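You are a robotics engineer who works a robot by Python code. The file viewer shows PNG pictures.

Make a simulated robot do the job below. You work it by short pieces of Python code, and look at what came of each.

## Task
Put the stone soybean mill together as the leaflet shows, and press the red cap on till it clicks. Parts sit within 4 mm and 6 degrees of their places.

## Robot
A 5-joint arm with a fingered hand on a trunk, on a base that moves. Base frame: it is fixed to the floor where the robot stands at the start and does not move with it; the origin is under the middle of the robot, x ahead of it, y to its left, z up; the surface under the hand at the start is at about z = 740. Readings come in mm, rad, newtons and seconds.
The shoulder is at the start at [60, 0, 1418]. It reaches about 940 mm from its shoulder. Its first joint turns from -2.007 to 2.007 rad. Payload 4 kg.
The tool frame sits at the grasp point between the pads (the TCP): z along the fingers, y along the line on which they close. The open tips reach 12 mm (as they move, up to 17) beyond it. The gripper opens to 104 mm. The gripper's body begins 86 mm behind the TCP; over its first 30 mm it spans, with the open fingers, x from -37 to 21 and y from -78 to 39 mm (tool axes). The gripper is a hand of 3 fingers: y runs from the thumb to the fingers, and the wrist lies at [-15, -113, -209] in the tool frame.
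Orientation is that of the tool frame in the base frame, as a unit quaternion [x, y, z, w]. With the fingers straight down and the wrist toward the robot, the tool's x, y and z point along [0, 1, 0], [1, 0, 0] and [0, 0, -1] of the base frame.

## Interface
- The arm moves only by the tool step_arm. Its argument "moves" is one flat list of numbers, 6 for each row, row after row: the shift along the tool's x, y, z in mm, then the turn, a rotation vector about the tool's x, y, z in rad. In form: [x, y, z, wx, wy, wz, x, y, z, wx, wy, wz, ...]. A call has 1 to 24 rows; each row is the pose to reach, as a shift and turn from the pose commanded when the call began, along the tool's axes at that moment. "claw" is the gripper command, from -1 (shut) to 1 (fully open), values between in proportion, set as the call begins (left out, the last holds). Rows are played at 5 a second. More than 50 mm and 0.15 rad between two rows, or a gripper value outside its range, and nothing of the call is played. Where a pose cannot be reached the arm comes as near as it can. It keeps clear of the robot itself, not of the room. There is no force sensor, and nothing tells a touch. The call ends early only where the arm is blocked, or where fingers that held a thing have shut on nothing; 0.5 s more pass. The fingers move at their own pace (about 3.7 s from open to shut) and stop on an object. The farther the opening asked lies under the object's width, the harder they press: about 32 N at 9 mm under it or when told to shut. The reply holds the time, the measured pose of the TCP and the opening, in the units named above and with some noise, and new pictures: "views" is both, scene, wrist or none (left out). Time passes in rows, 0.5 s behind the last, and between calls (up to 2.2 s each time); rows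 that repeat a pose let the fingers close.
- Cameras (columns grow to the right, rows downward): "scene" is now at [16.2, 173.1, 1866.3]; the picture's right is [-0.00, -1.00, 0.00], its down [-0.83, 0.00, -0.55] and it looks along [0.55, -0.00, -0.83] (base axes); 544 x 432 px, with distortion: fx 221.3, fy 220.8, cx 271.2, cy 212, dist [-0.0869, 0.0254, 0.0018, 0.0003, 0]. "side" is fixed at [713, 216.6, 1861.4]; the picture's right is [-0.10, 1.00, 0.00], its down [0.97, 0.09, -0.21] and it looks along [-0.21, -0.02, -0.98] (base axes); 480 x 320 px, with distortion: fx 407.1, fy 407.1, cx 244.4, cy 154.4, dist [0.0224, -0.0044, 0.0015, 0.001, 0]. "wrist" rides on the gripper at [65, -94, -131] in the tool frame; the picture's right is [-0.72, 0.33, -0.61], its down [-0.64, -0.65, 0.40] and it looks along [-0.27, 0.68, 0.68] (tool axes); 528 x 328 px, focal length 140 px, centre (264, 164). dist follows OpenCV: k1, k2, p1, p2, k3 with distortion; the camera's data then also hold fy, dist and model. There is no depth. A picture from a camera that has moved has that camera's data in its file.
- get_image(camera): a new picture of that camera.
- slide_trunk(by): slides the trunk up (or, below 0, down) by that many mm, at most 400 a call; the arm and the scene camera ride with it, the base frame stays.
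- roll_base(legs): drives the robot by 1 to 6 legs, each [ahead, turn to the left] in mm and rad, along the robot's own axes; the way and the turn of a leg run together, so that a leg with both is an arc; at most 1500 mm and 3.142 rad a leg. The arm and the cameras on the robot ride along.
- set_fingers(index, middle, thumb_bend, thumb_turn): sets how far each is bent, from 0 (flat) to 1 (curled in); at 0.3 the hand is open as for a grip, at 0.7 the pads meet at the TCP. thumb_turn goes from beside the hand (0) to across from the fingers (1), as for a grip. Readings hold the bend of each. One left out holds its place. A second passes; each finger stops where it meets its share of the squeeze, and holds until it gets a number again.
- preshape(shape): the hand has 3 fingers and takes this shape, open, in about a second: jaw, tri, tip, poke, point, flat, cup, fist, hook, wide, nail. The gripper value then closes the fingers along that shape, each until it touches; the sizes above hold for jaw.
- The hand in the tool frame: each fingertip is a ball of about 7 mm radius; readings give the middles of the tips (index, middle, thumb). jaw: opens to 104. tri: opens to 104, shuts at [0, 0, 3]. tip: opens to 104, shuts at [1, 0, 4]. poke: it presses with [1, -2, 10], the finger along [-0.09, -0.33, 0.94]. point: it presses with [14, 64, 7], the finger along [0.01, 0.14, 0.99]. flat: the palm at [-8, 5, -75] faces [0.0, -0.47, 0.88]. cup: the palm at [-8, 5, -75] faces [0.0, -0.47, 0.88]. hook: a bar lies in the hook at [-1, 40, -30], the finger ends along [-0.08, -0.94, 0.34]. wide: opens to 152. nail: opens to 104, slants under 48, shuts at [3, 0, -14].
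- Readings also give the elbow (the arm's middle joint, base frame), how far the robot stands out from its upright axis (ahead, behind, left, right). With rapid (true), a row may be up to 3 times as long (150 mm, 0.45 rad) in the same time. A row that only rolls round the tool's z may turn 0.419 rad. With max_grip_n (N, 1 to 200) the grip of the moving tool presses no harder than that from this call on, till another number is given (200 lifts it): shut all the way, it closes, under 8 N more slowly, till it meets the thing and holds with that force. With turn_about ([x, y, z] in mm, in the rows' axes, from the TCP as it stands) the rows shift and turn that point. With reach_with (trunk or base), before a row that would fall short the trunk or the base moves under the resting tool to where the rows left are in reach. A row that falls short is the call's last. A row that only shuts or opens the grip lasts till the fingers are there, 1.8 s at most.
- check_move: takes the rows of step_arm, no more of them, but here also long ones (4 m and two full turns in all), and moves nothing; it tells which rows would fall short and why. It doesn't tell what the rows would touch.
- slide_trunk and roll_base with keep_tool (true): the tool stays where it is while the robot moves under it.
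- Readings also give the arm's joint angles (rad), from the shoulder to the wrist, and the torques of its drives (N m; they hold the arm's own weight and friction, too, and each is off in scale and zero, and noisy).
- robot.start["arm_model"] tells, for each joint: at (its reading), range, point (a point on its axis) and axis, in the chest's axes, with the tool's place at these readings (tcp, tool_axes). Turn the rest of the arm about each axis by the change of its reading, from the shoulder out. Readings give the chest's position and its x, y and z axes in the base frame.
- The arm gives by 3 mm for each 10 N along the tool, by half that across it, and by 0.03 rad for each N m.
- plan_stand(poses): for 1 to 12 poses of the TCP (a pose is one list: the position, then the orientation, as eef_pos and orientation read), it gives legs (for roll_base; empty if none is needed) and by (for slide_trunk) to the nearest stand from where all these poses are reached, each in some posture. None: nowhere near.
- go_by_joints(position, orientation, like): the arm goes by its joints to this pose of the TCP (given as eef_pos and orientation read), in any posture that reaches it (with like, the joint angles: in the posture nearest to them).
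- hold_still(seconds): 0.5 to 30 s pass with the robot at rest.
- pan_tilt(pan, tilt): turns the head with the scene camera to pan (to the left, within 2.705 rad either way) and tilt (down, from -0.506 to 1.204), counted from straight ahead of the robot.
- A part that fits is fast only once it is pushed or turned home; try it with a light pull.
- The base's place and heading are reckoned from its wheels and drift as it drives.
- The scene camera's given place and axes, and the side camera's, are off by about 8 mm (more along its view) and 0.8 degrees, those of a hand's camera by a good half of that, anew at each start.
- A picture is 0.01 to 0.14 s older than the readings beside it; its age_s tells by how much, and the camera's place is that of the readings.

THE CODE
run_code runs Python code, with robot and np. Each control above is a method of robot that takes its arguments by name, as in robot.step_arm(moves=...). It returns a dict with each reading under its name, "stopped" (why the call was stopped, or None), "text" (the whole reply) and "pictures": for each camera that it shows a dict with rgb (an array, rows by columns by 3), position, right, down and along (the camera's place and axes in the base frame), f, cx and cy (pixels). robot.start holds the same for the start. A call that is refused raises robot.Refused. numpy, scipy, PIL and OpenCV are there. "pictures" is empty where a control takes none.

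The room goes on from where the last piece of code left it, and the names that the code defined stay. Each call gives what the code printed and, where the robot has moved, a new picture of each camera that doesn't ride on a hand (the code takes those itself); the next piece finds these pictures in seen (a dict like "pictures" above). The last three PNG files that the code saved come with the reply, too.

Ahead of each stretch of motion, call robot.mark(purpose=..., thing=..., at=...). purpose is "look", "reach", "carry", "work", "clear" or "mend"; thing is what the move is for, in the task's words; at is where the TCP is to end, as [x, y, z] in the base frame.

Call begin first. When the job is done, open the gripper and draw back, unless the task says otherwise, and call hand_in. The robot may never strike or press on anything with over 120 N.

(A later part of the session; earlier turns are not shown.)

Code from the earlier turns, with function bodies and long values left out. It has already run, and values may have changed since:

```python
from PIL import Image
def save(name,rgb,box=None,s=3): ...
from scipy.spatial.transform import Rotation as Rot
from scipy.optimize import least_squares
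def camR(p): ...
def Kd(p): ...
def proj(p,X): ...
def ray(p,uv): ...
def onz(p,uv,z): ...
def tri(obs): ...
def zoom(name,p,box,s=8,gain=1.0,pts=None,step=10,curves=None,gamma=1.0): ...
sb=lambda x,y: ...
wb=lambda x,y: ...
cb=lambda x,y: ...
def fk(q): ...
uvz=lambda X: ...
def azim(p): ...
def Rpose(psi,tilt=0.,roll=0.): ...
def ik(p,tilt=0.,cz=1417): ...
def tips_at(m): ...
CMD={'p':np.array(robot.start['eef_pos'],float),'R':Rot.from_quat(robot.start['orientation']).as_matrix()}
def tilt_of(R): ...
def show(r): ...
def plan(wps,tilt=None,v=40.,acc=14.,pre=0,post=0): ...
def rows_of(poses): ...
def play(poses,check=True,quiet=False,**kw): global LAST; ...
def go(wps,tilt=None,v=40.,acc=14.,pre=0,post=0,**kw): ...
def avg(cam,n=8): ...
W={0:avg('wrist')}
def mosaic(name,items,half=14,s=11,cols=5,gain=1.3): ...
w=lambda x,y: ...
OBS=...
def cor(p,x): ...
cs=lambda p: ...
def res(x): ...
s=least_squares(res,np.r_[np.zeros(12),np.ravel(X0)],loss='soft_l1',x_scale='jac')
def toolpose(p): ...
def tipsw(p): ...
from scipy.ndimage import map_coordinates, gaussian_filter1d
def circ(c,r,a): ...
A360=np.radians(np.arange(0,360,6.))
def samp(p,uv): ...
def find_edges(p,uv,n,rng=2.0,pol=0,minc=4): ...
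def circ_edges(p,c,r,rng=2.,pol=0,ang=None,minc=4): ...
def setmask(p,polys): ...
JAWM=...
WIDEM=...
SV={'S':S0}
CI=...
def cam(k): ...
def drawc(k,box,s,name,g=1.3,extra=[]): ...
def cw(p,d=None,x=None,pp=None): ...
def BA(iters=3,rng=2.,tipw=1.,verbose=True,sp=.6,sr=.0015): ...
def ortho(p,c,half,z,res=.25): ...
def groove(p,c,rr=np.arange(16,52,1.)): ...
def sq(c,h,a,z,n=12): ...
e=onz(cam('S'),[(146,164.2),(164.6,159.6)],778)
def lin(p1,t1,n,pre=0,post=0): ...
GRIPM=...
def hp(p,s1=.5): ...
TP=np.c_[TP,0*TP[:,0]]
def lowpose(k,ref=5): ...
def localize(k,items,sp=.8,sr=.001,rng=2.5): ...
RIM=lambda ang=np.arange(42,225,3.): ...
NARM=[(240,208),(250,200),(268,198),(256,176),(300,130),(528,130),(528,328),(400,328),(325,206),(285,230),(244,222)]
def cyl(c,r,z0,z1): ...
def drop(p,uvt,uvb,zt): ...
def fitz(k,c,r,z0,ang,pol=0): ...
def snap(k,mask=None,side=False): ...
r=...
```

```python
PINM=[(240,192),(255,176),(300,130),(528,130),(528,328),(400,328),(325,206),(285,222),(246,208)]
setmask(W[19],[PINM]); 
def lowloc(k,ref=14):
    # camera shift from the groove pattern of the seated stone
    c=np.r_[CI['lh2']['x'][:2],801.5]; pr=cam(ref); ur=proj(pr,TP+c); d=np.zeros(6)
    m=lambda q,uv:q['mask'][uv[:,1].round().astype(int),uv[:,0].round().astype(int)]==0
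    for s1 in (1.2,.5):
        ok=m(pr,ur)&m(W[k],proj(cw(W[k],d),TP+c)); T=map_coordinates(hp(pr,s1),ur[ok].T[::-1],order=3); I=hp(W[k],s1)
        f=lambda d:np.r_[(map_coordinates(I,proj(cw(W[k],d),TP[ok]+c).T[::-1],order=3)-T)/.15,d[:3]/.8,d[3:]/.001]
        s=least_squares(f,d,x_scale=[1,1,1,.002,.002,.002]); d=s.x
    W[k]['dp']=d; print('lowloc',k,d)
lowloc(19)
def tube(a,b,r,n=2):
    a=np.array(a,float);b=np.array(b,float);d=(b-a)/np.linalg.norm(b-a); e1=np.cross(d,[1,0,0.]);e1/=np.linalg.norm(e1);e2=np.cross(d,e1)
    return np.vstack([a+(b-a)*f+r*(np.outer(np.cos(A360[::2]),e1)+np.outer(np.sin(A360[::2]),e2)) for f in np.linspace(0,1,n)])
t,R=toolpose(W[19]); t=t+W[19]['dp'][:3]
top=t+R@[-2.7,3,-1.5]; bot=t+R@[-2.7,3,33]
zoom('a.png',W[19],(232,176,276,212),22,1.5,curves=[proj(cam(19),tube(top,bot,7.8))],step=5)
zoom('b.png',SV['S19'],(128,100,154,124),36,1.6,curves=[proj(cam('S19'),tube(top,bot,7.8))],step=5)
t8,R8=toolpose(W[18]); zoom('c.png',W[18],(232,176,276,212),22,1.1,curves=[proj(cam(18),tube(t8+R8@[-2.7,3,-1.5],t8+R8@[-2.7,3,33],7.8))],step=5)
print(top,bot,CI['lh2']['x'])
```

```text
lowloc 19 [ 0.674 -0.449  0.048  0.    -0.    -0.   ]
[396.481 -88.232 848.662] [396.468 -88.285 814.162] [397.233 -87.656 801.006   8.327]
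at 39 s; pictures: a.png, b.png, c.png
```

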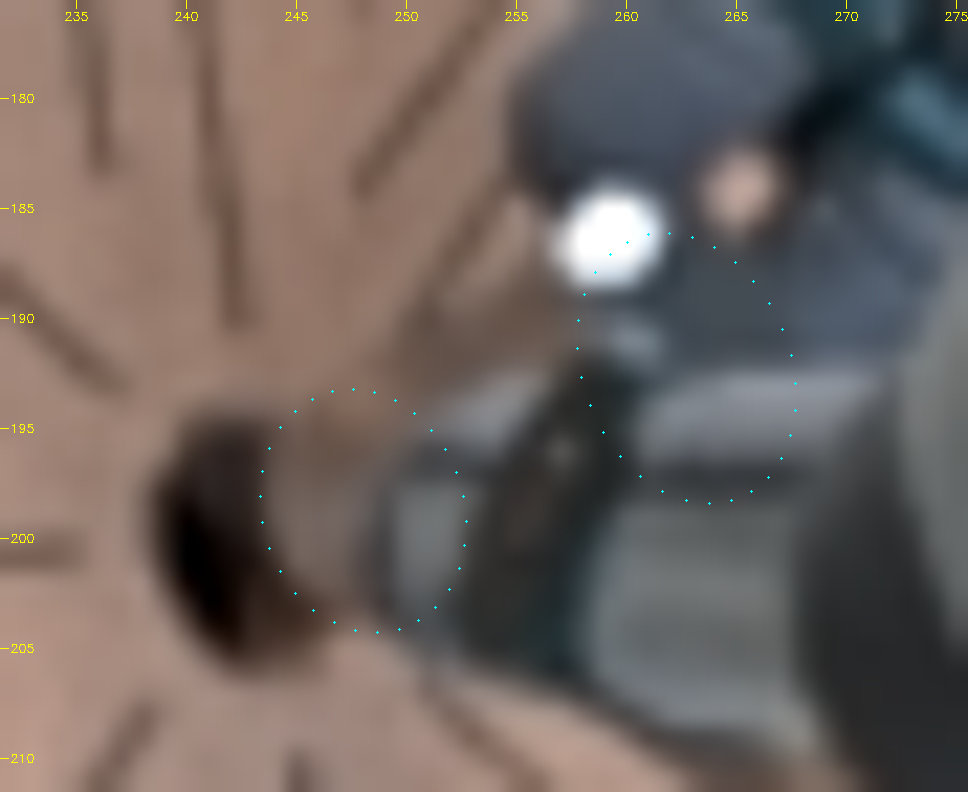

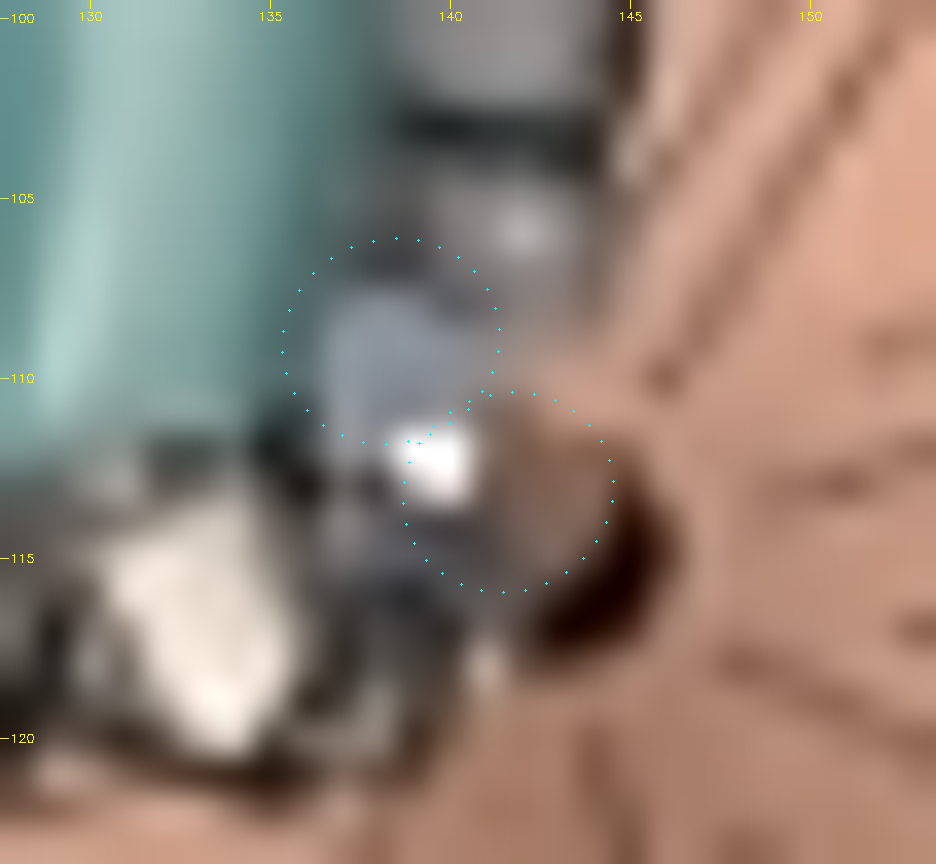

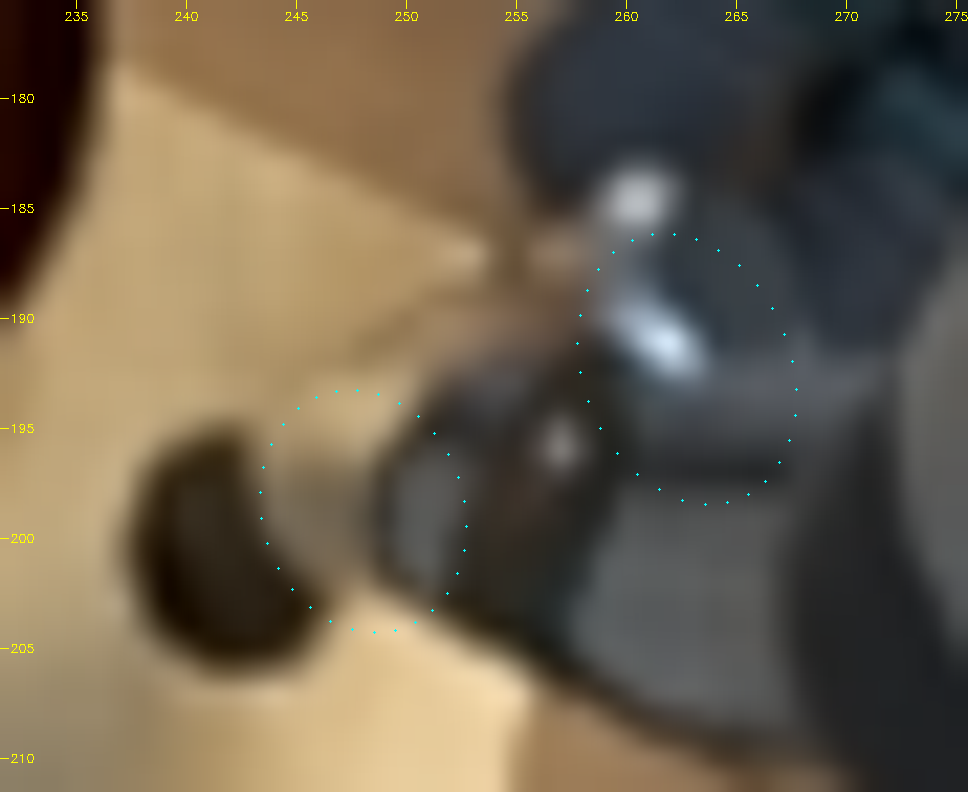

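```python
r=go([CMD['p']+[0,0,-13]],v=5,acc=4); snap(20,[PINM],side=True); lowloc(20)
def pinview(k,a=(-2.3,5,-1.5),b=(-1.8,3.6,32),r=7.8):
    t,R=toolpose(W[k]); t=t+W[k]['dp'][:3]; top=t+R@a; bot=t+R@b; print('top',top,'bot',bot)
    h=circ(CI['lh2']['x'],8.3,A360[::3])
    A=zoom(None,W[k],(232,176,276,212),16,1.5,curves=[proj(cam(k),tube(top,bot,r))],pts=proj(cam(k),h),step=5)
    A2=zoom(None,W[k],(232,176,276,212),16,1.7,step=5)
    Image.fromarray(np.hstack([A,A2])).save('a.png')
    if 'S%d'%k in SV:
        B_=zoom(None,SV['S%d'%k],(128,100,154,124),26,1.6,curves=[proj(cam('S'),tube(top,bot,r))],pts=proj(cam('S'),h),step=5)
        B2=zoom(None,SV['S%d'%k],(128,100,154,124),26,1.6,step=5)
        Image.fromarray(np.hstack([B_,B2])).save('b.png')
pinview(20)
```

```text
t 40.5 pos [394.6, -85.2, 833.4] cmd [395. -85. 835.] rot err(tool) [-0.001  0.002  0.003] open 9.5 stopped None
  tips [[5.2, 14.7, 3.2], [-11.5, 10.9, 3.9], [-0.5, -10.9, 2.5]] tq [-0.11, -16.9, 1.08, 0.97, -0.08, -0.75, 0.16] bend [0.65, 0.67, 0.68, 1.0] chest [0.2, -0.3, 1331.7]
view 20 camtcp [394.4 -85.3 835.1]
lowloc 20 [ 0.412  0.892 -0.247  0.    -0.    -0.   ]
top [398.892 -88.012 836.312] bot [397.683 -87.126 802.813]
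at 41 s; pictures: scene, side, a.png, b.png
```

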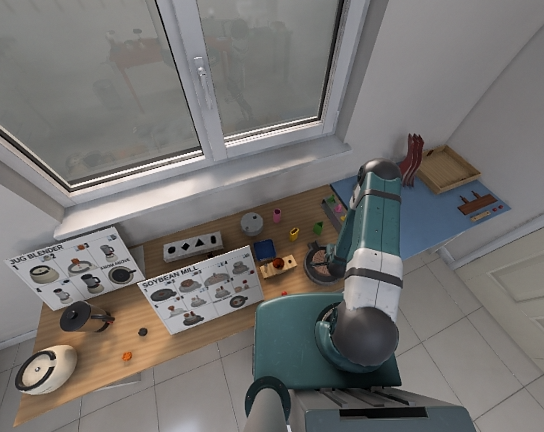

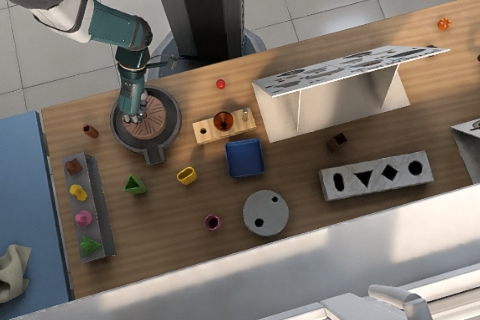

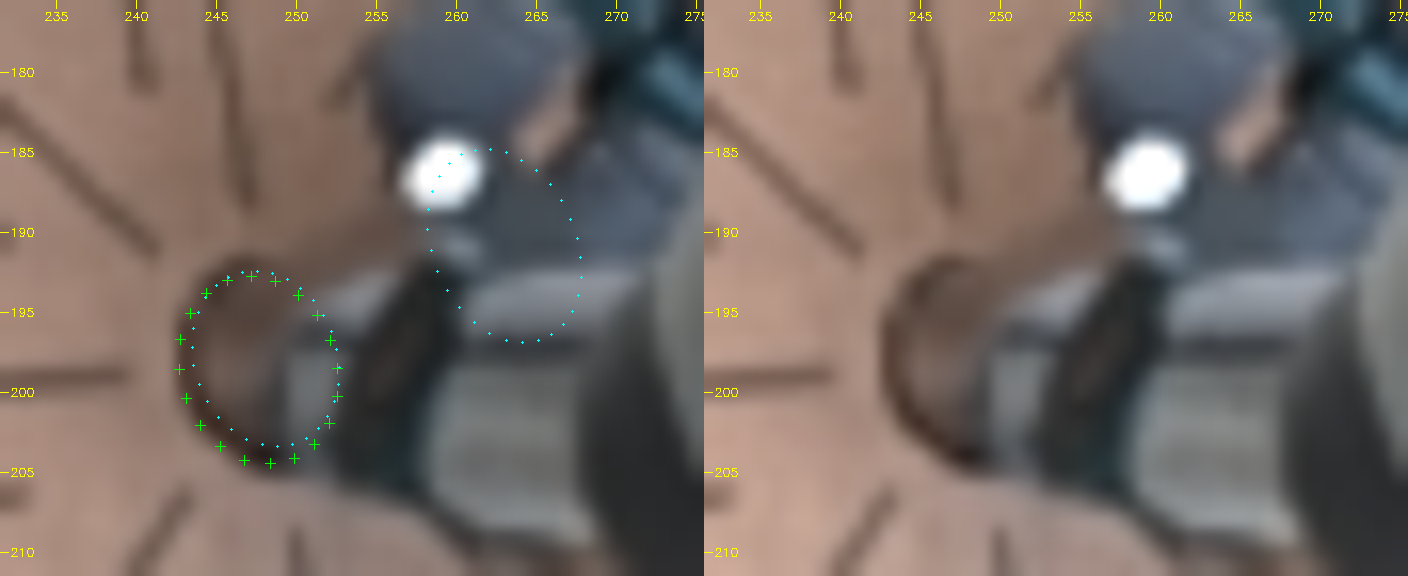

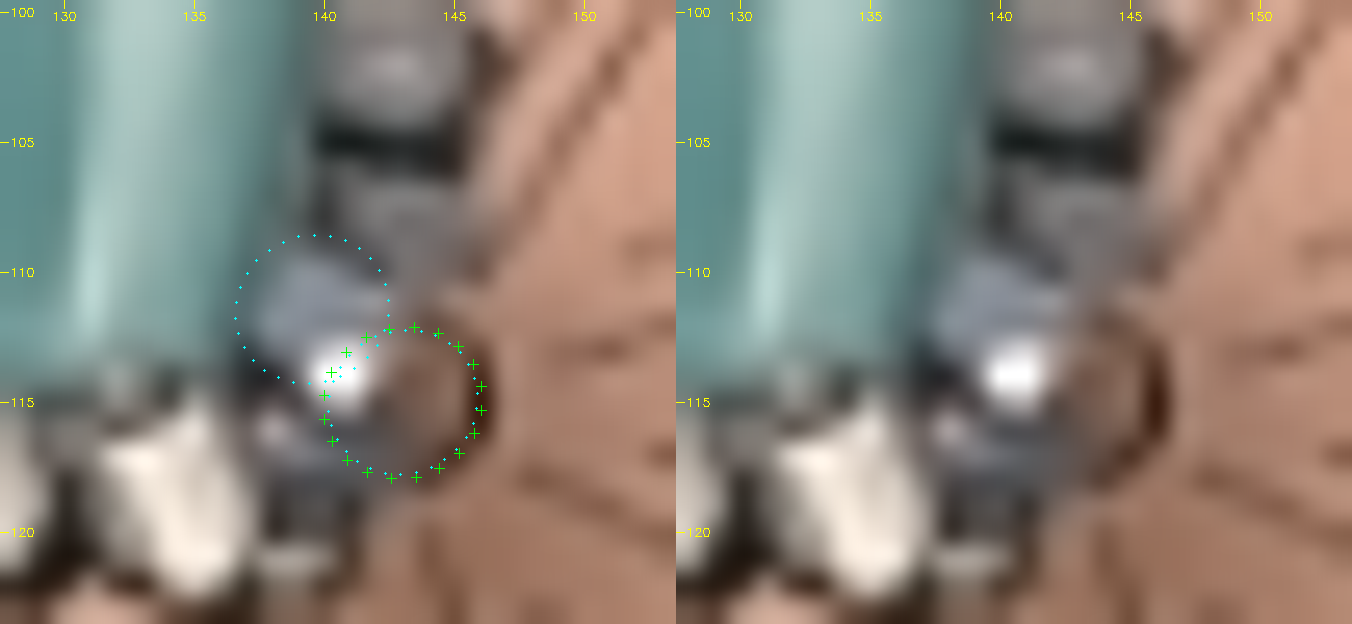

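```python
robot.mark(purpose='work',thing='short pivot pin',at=[394,-85,818])
r=go([CMD['p']+[-1.2,0.2,-17]],v=3.5,acc=3); snap(21,[PINM],side=True); lowloc(21); pinview(21)
```

```text
t 42.0 pos [392.8, -84.6, 817.5] cmd [393.8 -84.8 818. ] rot err(tool) [-0.001  0.002  0.002] open 9.6 stopped None
  tips [[5.2, 14.7, 3.2], [-11.5, 10.9, 3.9], [-0.5, -10.9, 2.5]] tq [0.48, -14.83, 1.19, 0.74, 0.04, -0.43, 0.09] bend [0.65, 0.67, 0.68, 1.0] chest [0.0, -0.3, 1331.8]
view 21 camtcp [392.1 -84.6 819.3]
lowloc 21 [ 0.885  0.701 -1.556 -0.     0.    -0.002]
top [397.069 -87.49  819.27 ] bot [395.943 -86.67  785.766]
at 42 s; pictures: scene, side, a.png, b.png
```

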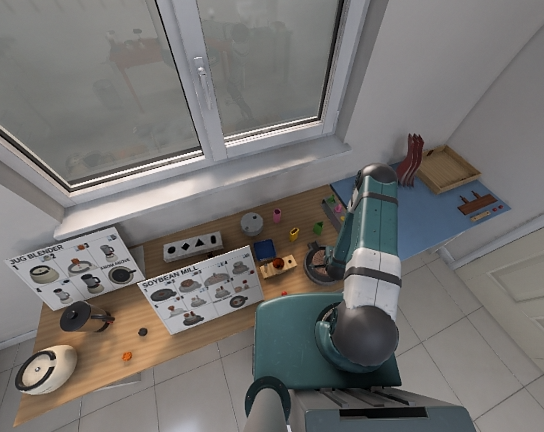

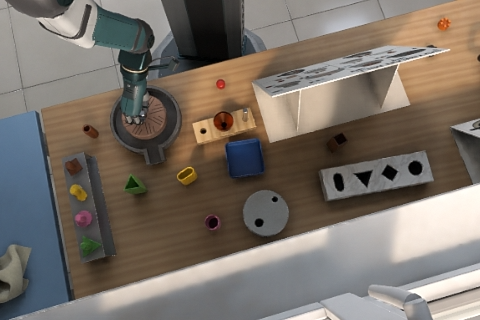

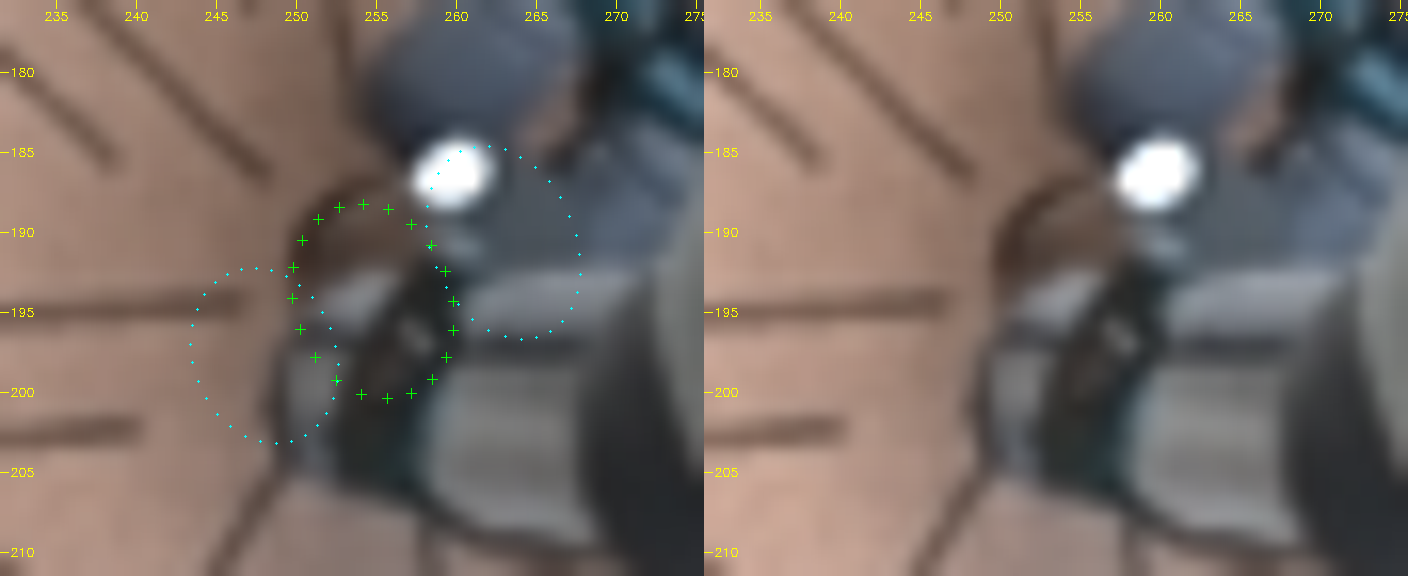

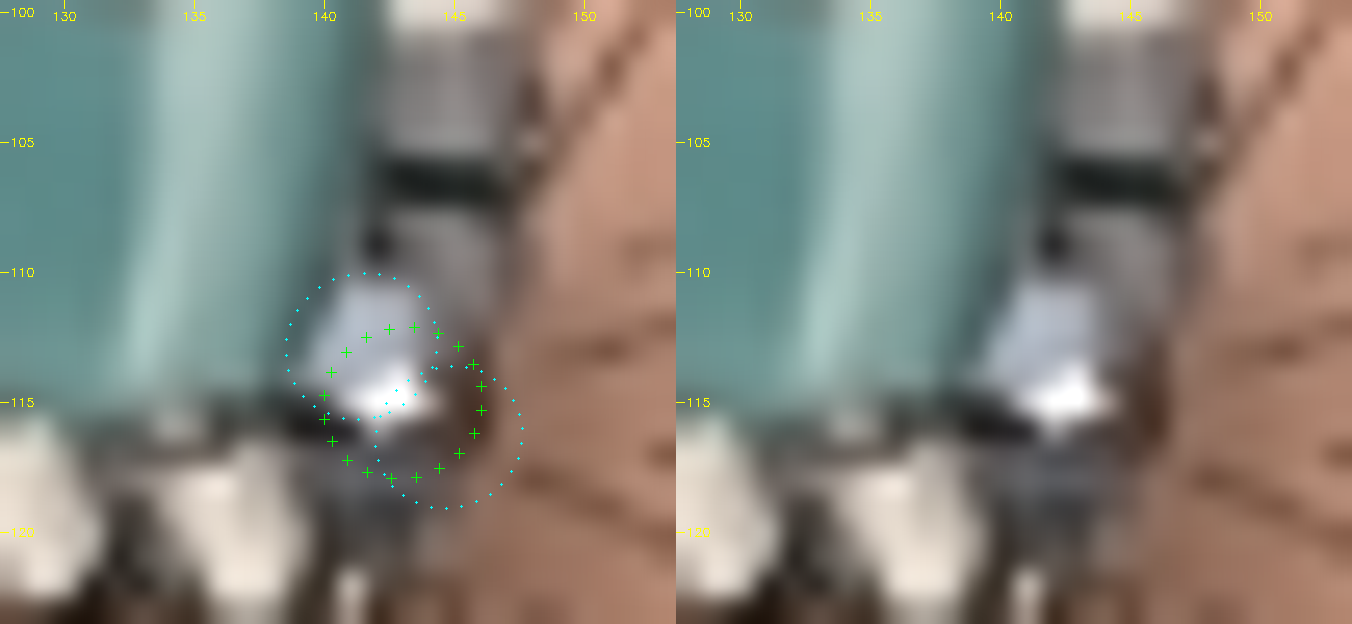

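```python
r=go([CMD['p']+[0,0,-2.5]],v=2,acc=2); snap(22,[PINM]); lowloc(22)
robot.mark(purpose='clear',thing='short pivot pin',at=[395,-85,860])
r=go([CMD['p']+[2,0,45]],v=20,acc=7,pre=3,claw=1,max_grip_n=200); snap(23,[JAWM])
drawc(23,(210,160,290,230),12,'a.png',1.3,cyl(CI['lh2']['x'],7.8,801.5,817))
e=circ_edges(cam('S'),[629,263,784],59,2.5,(-1,0,1)); X=onz(cam('S'),e[1],784)
s=least_squares(lambda c:np.hypot(X[:,0]-c[0],X[:,1]-c[1])-c[2],[629,263,59],loss='soft_l1'); UC=s.x; print('upper',UC,s.fun.std(),uvz(np.r_[UC[:2],0]))
for n in ('us','ub'): d=CI[n]['x'][:2]-UC[:2]; print(n,np.hypot(*d),np.degrees(np.arctan2(d[1],d[0])))
for k,uv in [(4,w(400,275)),(4,w(700,420)),(15,w(520,52)),(15,w(820,330)),(3,w(700,268))]: print('table back',uvz(onz(cam(k),uv,739)))
```

```text
t 42.8 pos [392.5, -85.1, 816.3] cmd [393.8 -84.8 815.5] rot err(tool) [-0.003  0.     0.002] open 11.0 stopped None
  tips [[5.4, 14.3, 2.2], [-10.8, 9.8, 4.3], [0.6, -10.2, 2.8]] tq [0.27, -14.49, 0.78, 1.1, -0.06, -0.16, 0.04] bend [0.67, 0.67, 0.68, 1.0] chest [-0.2, -0.2, 1331.8]
view 22 camtcp [391.7 -85.8 817.4]
lowloc 22 [ 1.039  1.231 -0.873 -0.     0.    -0.001]
t 46.0 pos [394.0, -84.6, 859.1] cmd [395.8 -84.8 860.5] rot err(tool) [-0.003  0.     0.001] open 151.8 stopped None
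  tips [[5.2, 81.0, -14.1], [-10.5, 82.7, -13.3], [-0.2, -83.8, -14.7]] tq [-0.08, -15.7, 1.65, 0.7, -0.01, -0.54, 0.15] bend [0.14, 0.16, 0.0, 1.0] chest [0.1, -0.3, 1331.7]
view 23 camtcp [394.9 -83.5 860.4]
Traceback (most recent call last):
  File "code31", line 5, in <module>
    e=circ_edges(cam('S'),[629,263,784],59,2.5,(-1,0,1)); X=onz(cam('S'),e[1],784)
                                                            ~~~^^^^^^^^^^^^^^^^^^^
  File "code3", line 19, in onz
    v=ray(p,uv); t=(z-p['position'][2])/v[:,2]; return np.squeeze(p['position']+v*t[:,None])
  File "code3", line 16, in ray
    n=cv2.undistortPointsIter(uv,K,d,None,None,(cv2.TERM_CRITERIA_COUNT|cv2.TERM_CRITERIA_EPS,50,1e-9)).reshape(-1,2)
      ~~~~~~~~~~~~~~~~~~~~~~~^^^^^^^^^^^^^^^^^^^^^^^^^^^^^^^^^^^^^^^^^^^^^^^^^^^^^^^^^^^^^^^^^^^^^^^^^^
cv2.error: OpenCV(4.12.0) /io/opencv/modules/calib3d/src/undistort.dispatch.cpp:347: error: (-215:Assertion failed) CV_IS_MAT(_src) && CV_IS_MAT(_dst) && (_src->rows == 1 || _src->cols == 1) && (_dst->rows == 1 || _dst->cols == 1) && _src->cols + _src->rows - 1 == _dst->rows + _dst->cols - 1 && (CV_MAT_TYPE(_src->type) == CV_32FC2 || CV_MAT_TYPE(_src->type) == CV_64FC2) && (CV_MAT_TYPE(_dst->type) == CV_32FC2 || CV_MAT_TYPE(_dst->type) == CV_64FC2) in function 'cvUndistortPointsInternal'
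at 46 s; pictures: scene, side, a.png
```

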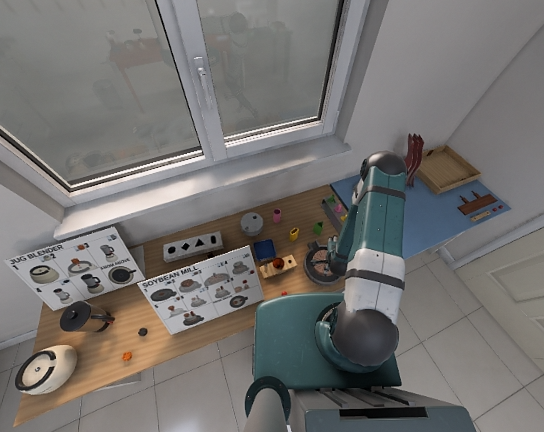

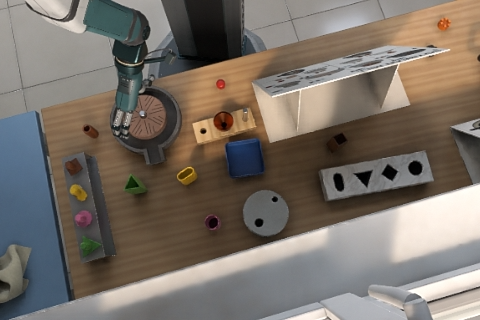

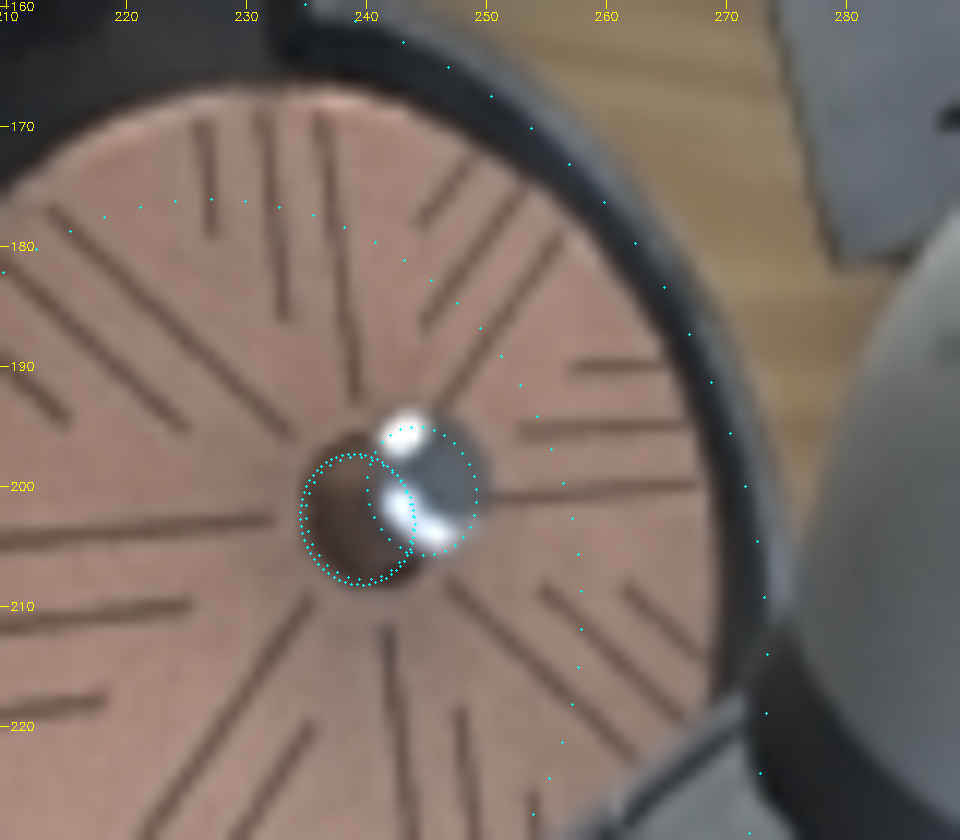

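```python
c0=onz(cam('S'),(265.3,212.5),784); print(c0)
e=circ_edges(cam('S'),c0,60,2.5,(0,0,1),minc=2); X=onz(cam('S'),e[1],784)
s=least_squares(lambda c:np.hypot(X[:,0]-c[0],X[:,1]-c[1])-c[2],[629,263,59],loss='soft_l1'); UC=s.x; print('upper',UC,len(X),s.fun.std(),uvz(np.r_[UC[:2],0]))
for n in ('us','ub'): d=CI[n]['x'][:2]-UC[:2]; print(n,np.hypot(*d),np.degrees(np.arctan2(d[1],d[0])))
for k,uv in [(4,w(400,275)),(4,w(700,420)),(15,w(520,52)),(15,w(820,330)),(3,w(700,268))]: print('table back',uvz(onz(cam(k),uv,739)))
print('leaflet corner',uvz(tri([(cam('S'),sb(928,226)),(cam(0),(280,144))])[0]))
```

```text
[626.3   265.367 784.   ]
upper [626.929 264.894  63.74 ] 30 3.8012924809924358 [680.218  22.628   0.   ]
us 43.03084064267403 151.40944910982125
ub 30.32441074412001 -29.393457289772567
table back [797.789 -76.325 739.   ]
table back [ 792.692 -282.027  739.   ]
table back [797.587 195.188 739.   ]
table back [ 785.895 -195.267  739.   ]
table back [ 796.269 -288.18   739.   ]
leaflet corner [ 450.696   92.519 1002.082]
at 46 s; pictures: none, as the robot has not moved
```

```python
robot.mark(purpose='reach',thing='upper stone',at=[616,260,770])
UC=np.array([626.8,264.7,786.5]); ps=azim(UC); fw=np.array([np.cos(ps),np.sin(ps),0]); lf=np.array([-np.sin(ps),np.cos(ps),0])
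G=UC-11.5*fw+0.3*lf+[0,0,-16.5]; print(G)
r=go([(540,70,868),(604,220,850),G+[0,0,42]],tilt=-0.05,v=38,acc=11); snap(24,[WIDEM],side=True)
drawc(24,(170,110,320,300),6,'a.png',1.6,cyl(UC,60,740,784))
```

```text
[616.143 260.367 770.   ]
t 49.4 pos [615.8, 260.8, 811.0] cmd [616.1 260.4 812. ] rot err(tool) [ 0.008  0.001 -0.   ] open 151.8 stopped None
  tips [[6.0, 82.3, -15.1], [-10.5, 82.7, -13.3], [-0.2, -83.8, -14.7]] tq [0.63, -22.28, 1.73, -4.23, -0.02, -0.69, 0.18] bend [0.14, 0.16, 0.0, 1.0] chest [0.1, -0.0, 1331.7]
view 24 camtcp [615.8 261.  811.3]
at 49 s; pictures: scene, side, a.png
```

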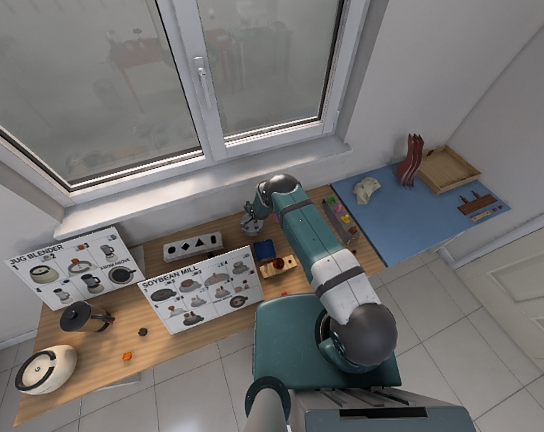

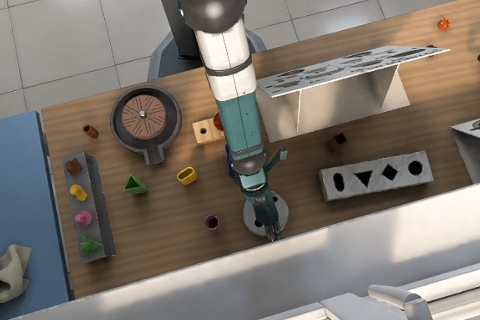

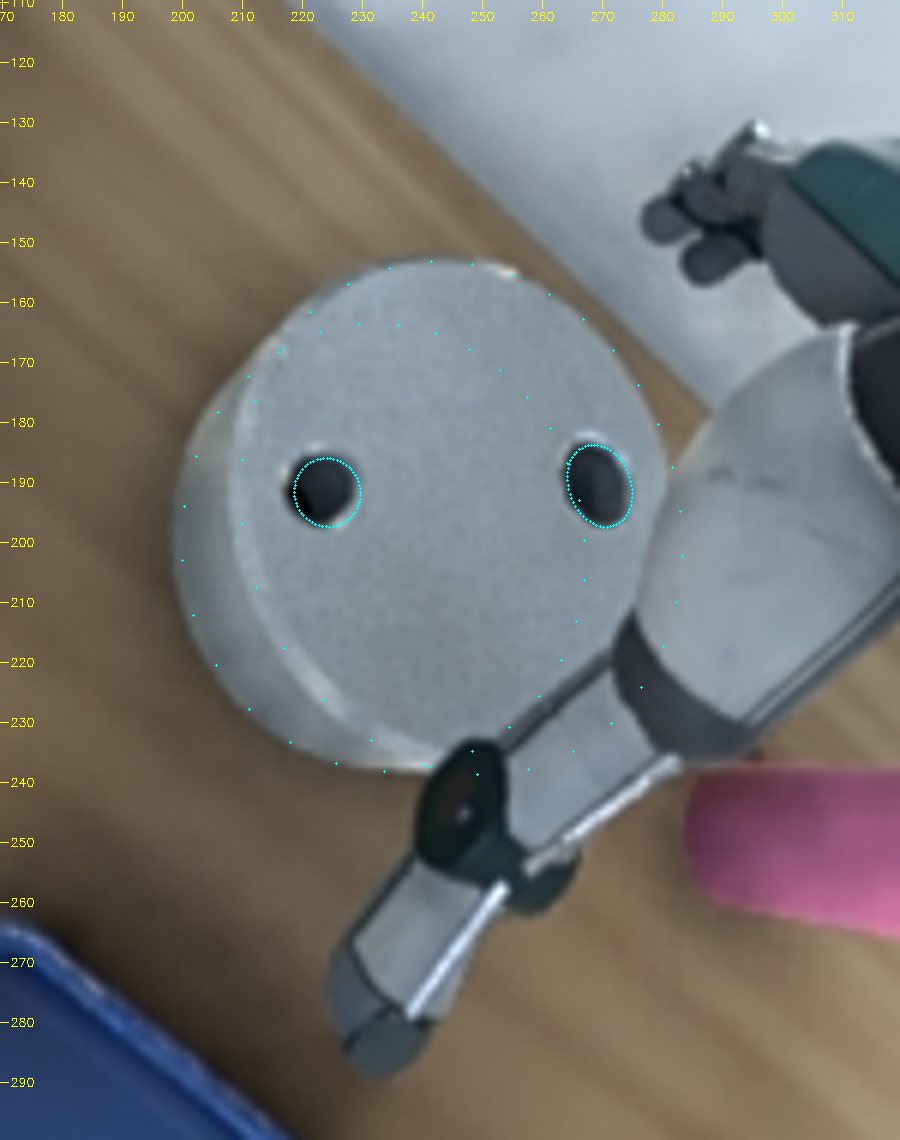

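```python
CI['us']['v'].append(24); CI['ub']['v'].append(24)
CI['uo']=dict(x=[626.3,266,784,60],pol=(0,0,-1),v=['S',24],ang={24:np.r_[np.arange(-40,75,4.),np.arange(100,200,4.)]})
BA(2,2.2,verbose=False)
UC=CI['uo']['x'].copy()
for n in ('us','ub'): d=CI[n]['x'][:2]-UC[:2]; print(n,np.hypot(*d),np.degrees(np.arctan2(d[1],d[0])))
print(W[24]['dp'],fitz(24,UC,UC[3],741,np.arange(110,190,4.)))
drawc(24,(180,140,300,250),9,'a.png',1.6,cyl(UC,UC[3],741,741)); drawc('S',(235,180,295,245),14,'b.png',1.6)
```

```text
w [ 1.96  -2.523 -3.407 -0.001 -0.006  0.004] [0.572 0.743 1.147] s [ 1.624  1.579  3.352  0.01   0.001 -0.   ] pp [-0.823 -0.213]
lh [701.8   0.2 767.1   8.4] [1.3 0.9 1.5 0.3]
us [588.2 286.1 786.5   7.1] [1.3 0.8 1.3 0.2]
ub [652.3 250.6 786.5  10.7] [1.4 0.8 1.3 0.3]
ped [396.6 -88.7 772.4  55.1] [0.9 0.9 1.5 0.4]
rim [396.6 -88.7 778.4  88.7] [0.9 0.9 1.3 0.4]
lh2 [396.8 -87.5 801.5   8.3] [0.9 0.9 1.3 0.3]
pint [411.6  73.9 780.    7.8] [1.1 0.7 1.6 0.2]
pinh [411.4  73.8 764.6   9.2] [1.  0.7 1.6 0.2]
uo [625.1 266.1 785.2  60. ] [1.3 0.8 1.5 0.4]
{'pink': array([664.6, 133.2, 822.7]), 'b1': array([449.8,  61.4, 763.3]), 'b3': array([331.7, 198.5, 764.2]), 'b4': array([388.4, 220. , 762.7]), 'rod': array([367.5, 187.6, 840.2]), 'pin': array([411.5,  74. , 779. ]), 'yel': array([547.9,  51. , 823.9]), 'us_p': array([587.7, 285.9, 787.2])}
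us 42.024692492587825 151.49256815912597
ub 31.320404798122293 -29.54290608360902
[ 0.313 -0.555  0.035 -0.    -0.    -0.   ] (np.float64(741.9), 20, np.float64(0.13))
at 49 s; pictures: a.png, b.png
```

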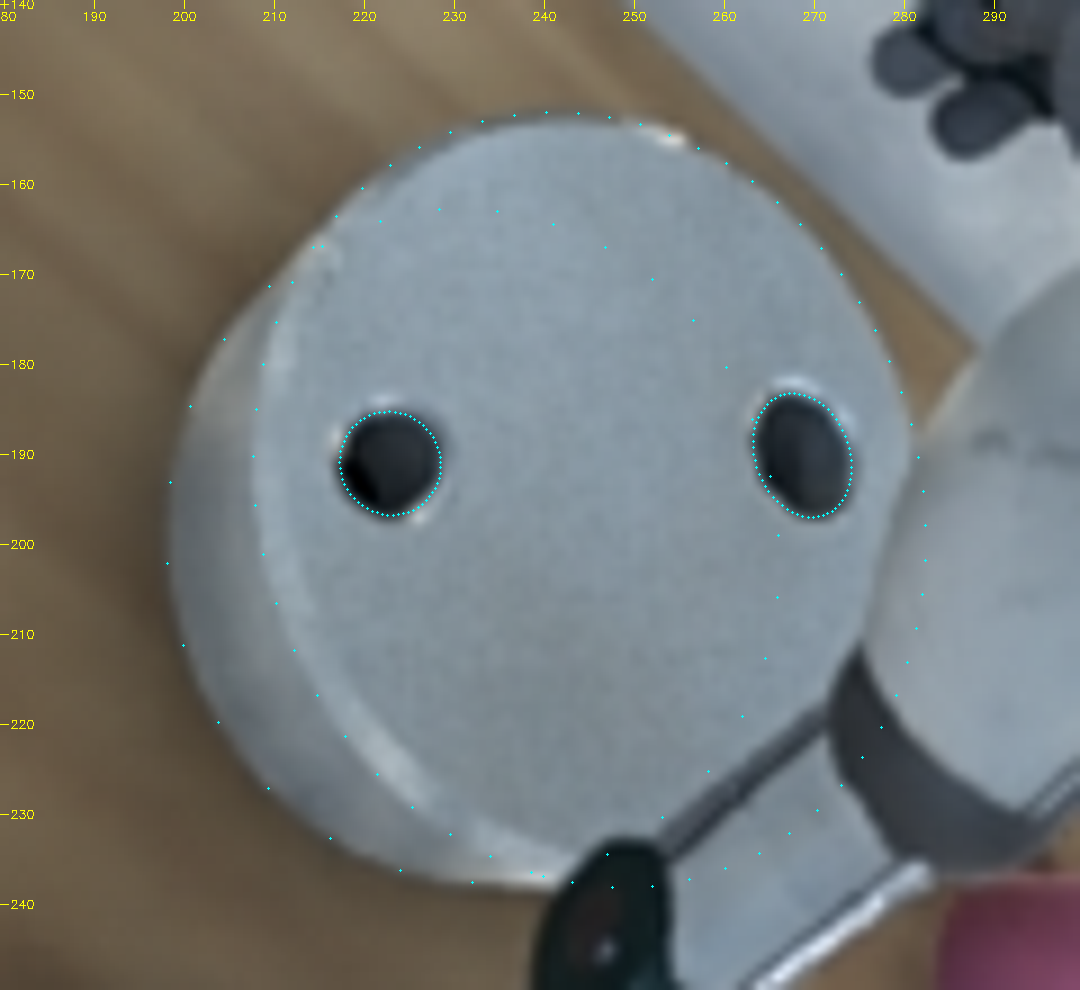

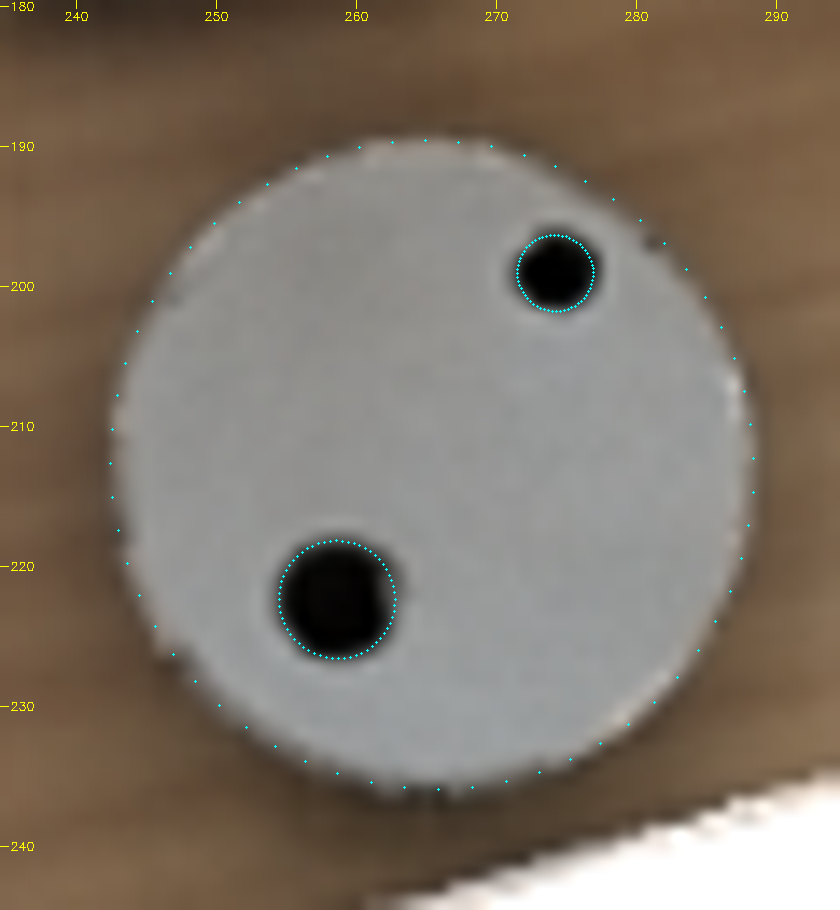

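```python
G=np.r_[UC[:2],769.5]-11.0*fw+1.4*lf
r=go([G],v=16,acc=7); snap(25,[WIDEM])
r=play(lin(CMD['p'],None,1,post=2),claw=-1); snap(26,[GRIPM])
drawc(26,(180,120,320,290),6,'a.png',1.5)
if r['fingertips'][2][1]>-70:
    robot.mark(purpose='carry',thing='upper stone',at=[390,-86,835])
    r=go([CMD['p']+[0,0,25]],v=9,acc=3); snap(27,[GRIPM],side=True)
    drawc(27,(180,120,320,290),6,'b.png',1.5)
```

```text
t 50.8 pos [613.1, 263.0, 767.4] cmd [614.4 263.  769.5] rot err(tool) [0.009 0.002 0.003] open 151.8 stopped None
  tips [[6.0, 82.3, -15.1], [-10.5, 82.7, -13.3], [-0.2, -83.8, -14.7]] tq [0.0, -22.59, 1.04, -4.31, -0.05, -0.65, 0.12] bend [0.14, 0.16, 0.0, 1.0] chest [0.2, -0.0, 1331.7]
view 25 camtcp [613.  262.2 768.1]
t 53.0 pos [616.2, 262.7, 768.3] cmd [614.4 263.  769.5] rot err(tool) [-0.005  0.004  0.005] open 131.2 stopped None
  tips [[5.8, 71.8, -8.4], [-10.8, 71.7, -3.8], [0.4, -57.9, 0.1]] tq [-1.7, -18.06, 1.31, -1.52, -0.08, 0.67, 0.14] bend [0.24, 0.24, 0.0, 1.0] chest [0.6, -0.2, 1331.7]
view 26 camtcp [615.1 263.9 767.9]
t 54.7 pos [614.6, 262.3, 791.7] cmd [614.4 263.  794.5] rot err(tool) [0.006 0.002 0.   ] open 127.0 stopped None
  tips [[5.6, 69.4, -5.9], [-10.6, 68.6, -2.8], [0.4, -60.5, 0.5]] tq [0.31, -29.93, 1.64, -8.04, -0.05, -1.87, 0.22] bend [0.26, 0.25, 0.03, 0.98] chest [2.5, 1.2, 1331.4]
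view 27 camtcp [614.4 263.2 793.1]
at 55 s; pictures: scene, side, a.png, b.png
```

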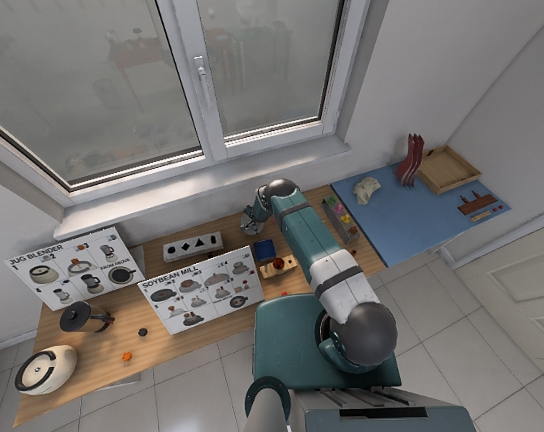

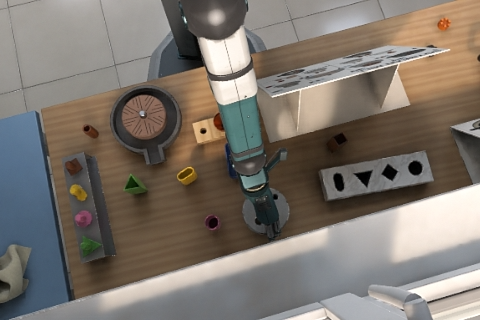

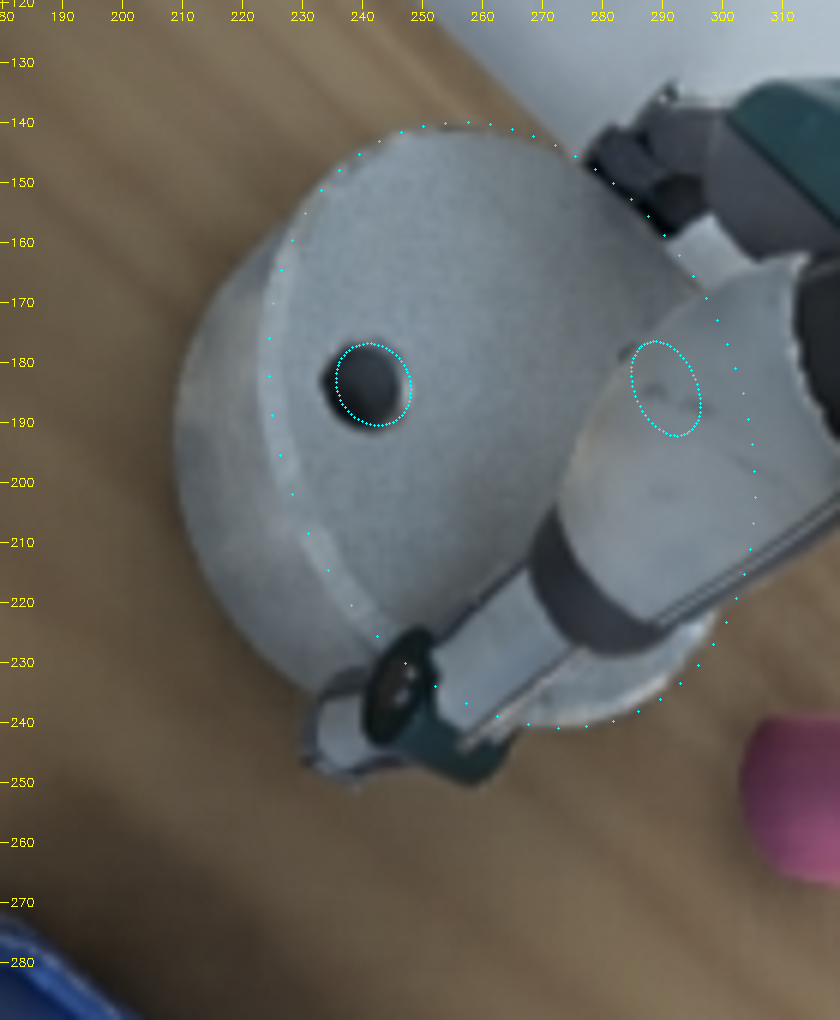

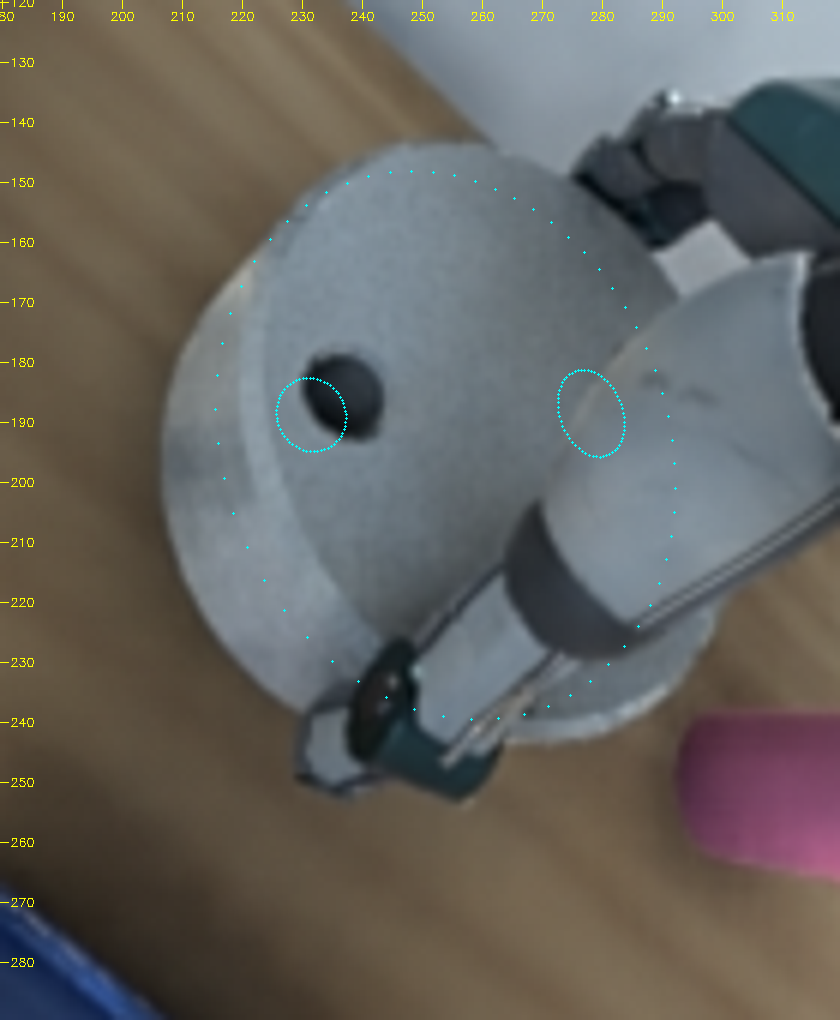

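```python
r=go([(611,257,858),(575,190,880),(450,0,880),(398,-72,875),(389,-85,858)],v=28,acc=7); snap(28,[GRIPM],side=True)
localize(28,[RIM(np.arange(42,200,3.))])
# model of the top stone (origin: top centre, x towards the rod hole)
ZU=CI['us']['x'][2]
UM={'top':([0,0,CI['uo']['x'][2]-ZU],60.0),'bot':([0,0,741.9-ZU],60.0),'us':([42.0,0,0],7.1),'ub':([-31.3,0,0],10.7)}
def upX(x,X): return x[:3]+(Rot.from_rotvec([x[3],x[4],0])*Rot.from_euler('z',x[5])).apply(X)
def uppose(x,specs,rng=2.5,draw=None,tp=.05):
    x=np.array(x,float); x0=x.copy()
    for it in range(4):
        E=[]
        for k,n,ang,pol in specs:
            c,r_=UM[n]; a=np.radians(ang)-x[5]; p=cam(k); uv=proj(p,upX(x,circ(c,r_,a))); tn=proj(p,upX(x,circ(c,r_,a+.01)))-uv
            nn=np.c_[tn[:,1],-tn[:,0]]; nn/=np.linalg.norm(nn,axis=1)[:,None]; nn*=np.sign(np.sum(nn*(proj(p,upX(x,circ(c,r_+.1,a)))-uv),1))[:,None]
            e,ok=find_edges(p,uv,nn,rng if it<2 else 1.2,pol,3)
            if ok.sum(): E.append((p,circ(c,r_,a[ok]),e[ok],nn[ok],k,n))
        f=lambda x:np.r_[np.concatenate([np.sum((proj(p,upX(x,X))-e)*nn,1)/.3 for p,X,e,nn,_,_ in E]),(x[3:5]-x0[3:5])/tp,(x[5]-x0[5])/.3]
        s=least_squares(f,x,loss='soft_l1',x_scale=[1,1,1,.02,.02,.02]); x=s.x
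    print('upper top',x[:3].round(1),'tilt',np.degrees(x[3:5]).round(1),'yaw',np.degrees(x[5]).round(1),'bottom',upX(x,[0,0,-46.5]).round(1),[(k,n,len(X),float(np.sum((proj(p,upX(x,X))-e)*nn,1).mean().round(2))) for p,X,e,nn,k,n in E],'rms',(s.fun.std()*.3).round(2))
    return x
upc=lambda x:[upX(x,circ(c,r_,A360)) for c,r_ in UM.values()]
t,R=toolpose(W[28]); xu=np.r_[t+R@[1,8,-15],0,0,np.radians(110.5)]
zoom('a.png',W[28],(170,120,320,290),6,1.3,curves=[proj(cam(28),c) for c in upc(xu)])
zoom('b.png',SV['S28'],(105,70,185,150),11,1.3,curves=[proj(cam('S'),c) for c in upc(xu)])
```

```text
t 59.5 pos [388.9, -84.7, 854.8] cmd [389. -85. 858.] rot err(tool) [ 0.006 -0.001  0.   ] open 126.7 stopped None
  tips [[5.6, 69.4, -5.9], [-10.6, 68.6, -2.8], [0.4, -60.5, 0.5]] tq [0.45, -21.21, 1.17, 0.97, -0.04, -1.82, 0.18] bend [0.26, 0.25, 0.02, 0.98] chest [1.5, -0.4, 1333.1]
view 28 camtcp [388.4 -84.3 855.3]
loc 28 [0.19 0.49 0.24] [53] rms 0.14
at 59 s; pictures: scene, side, a.png, b.png
```

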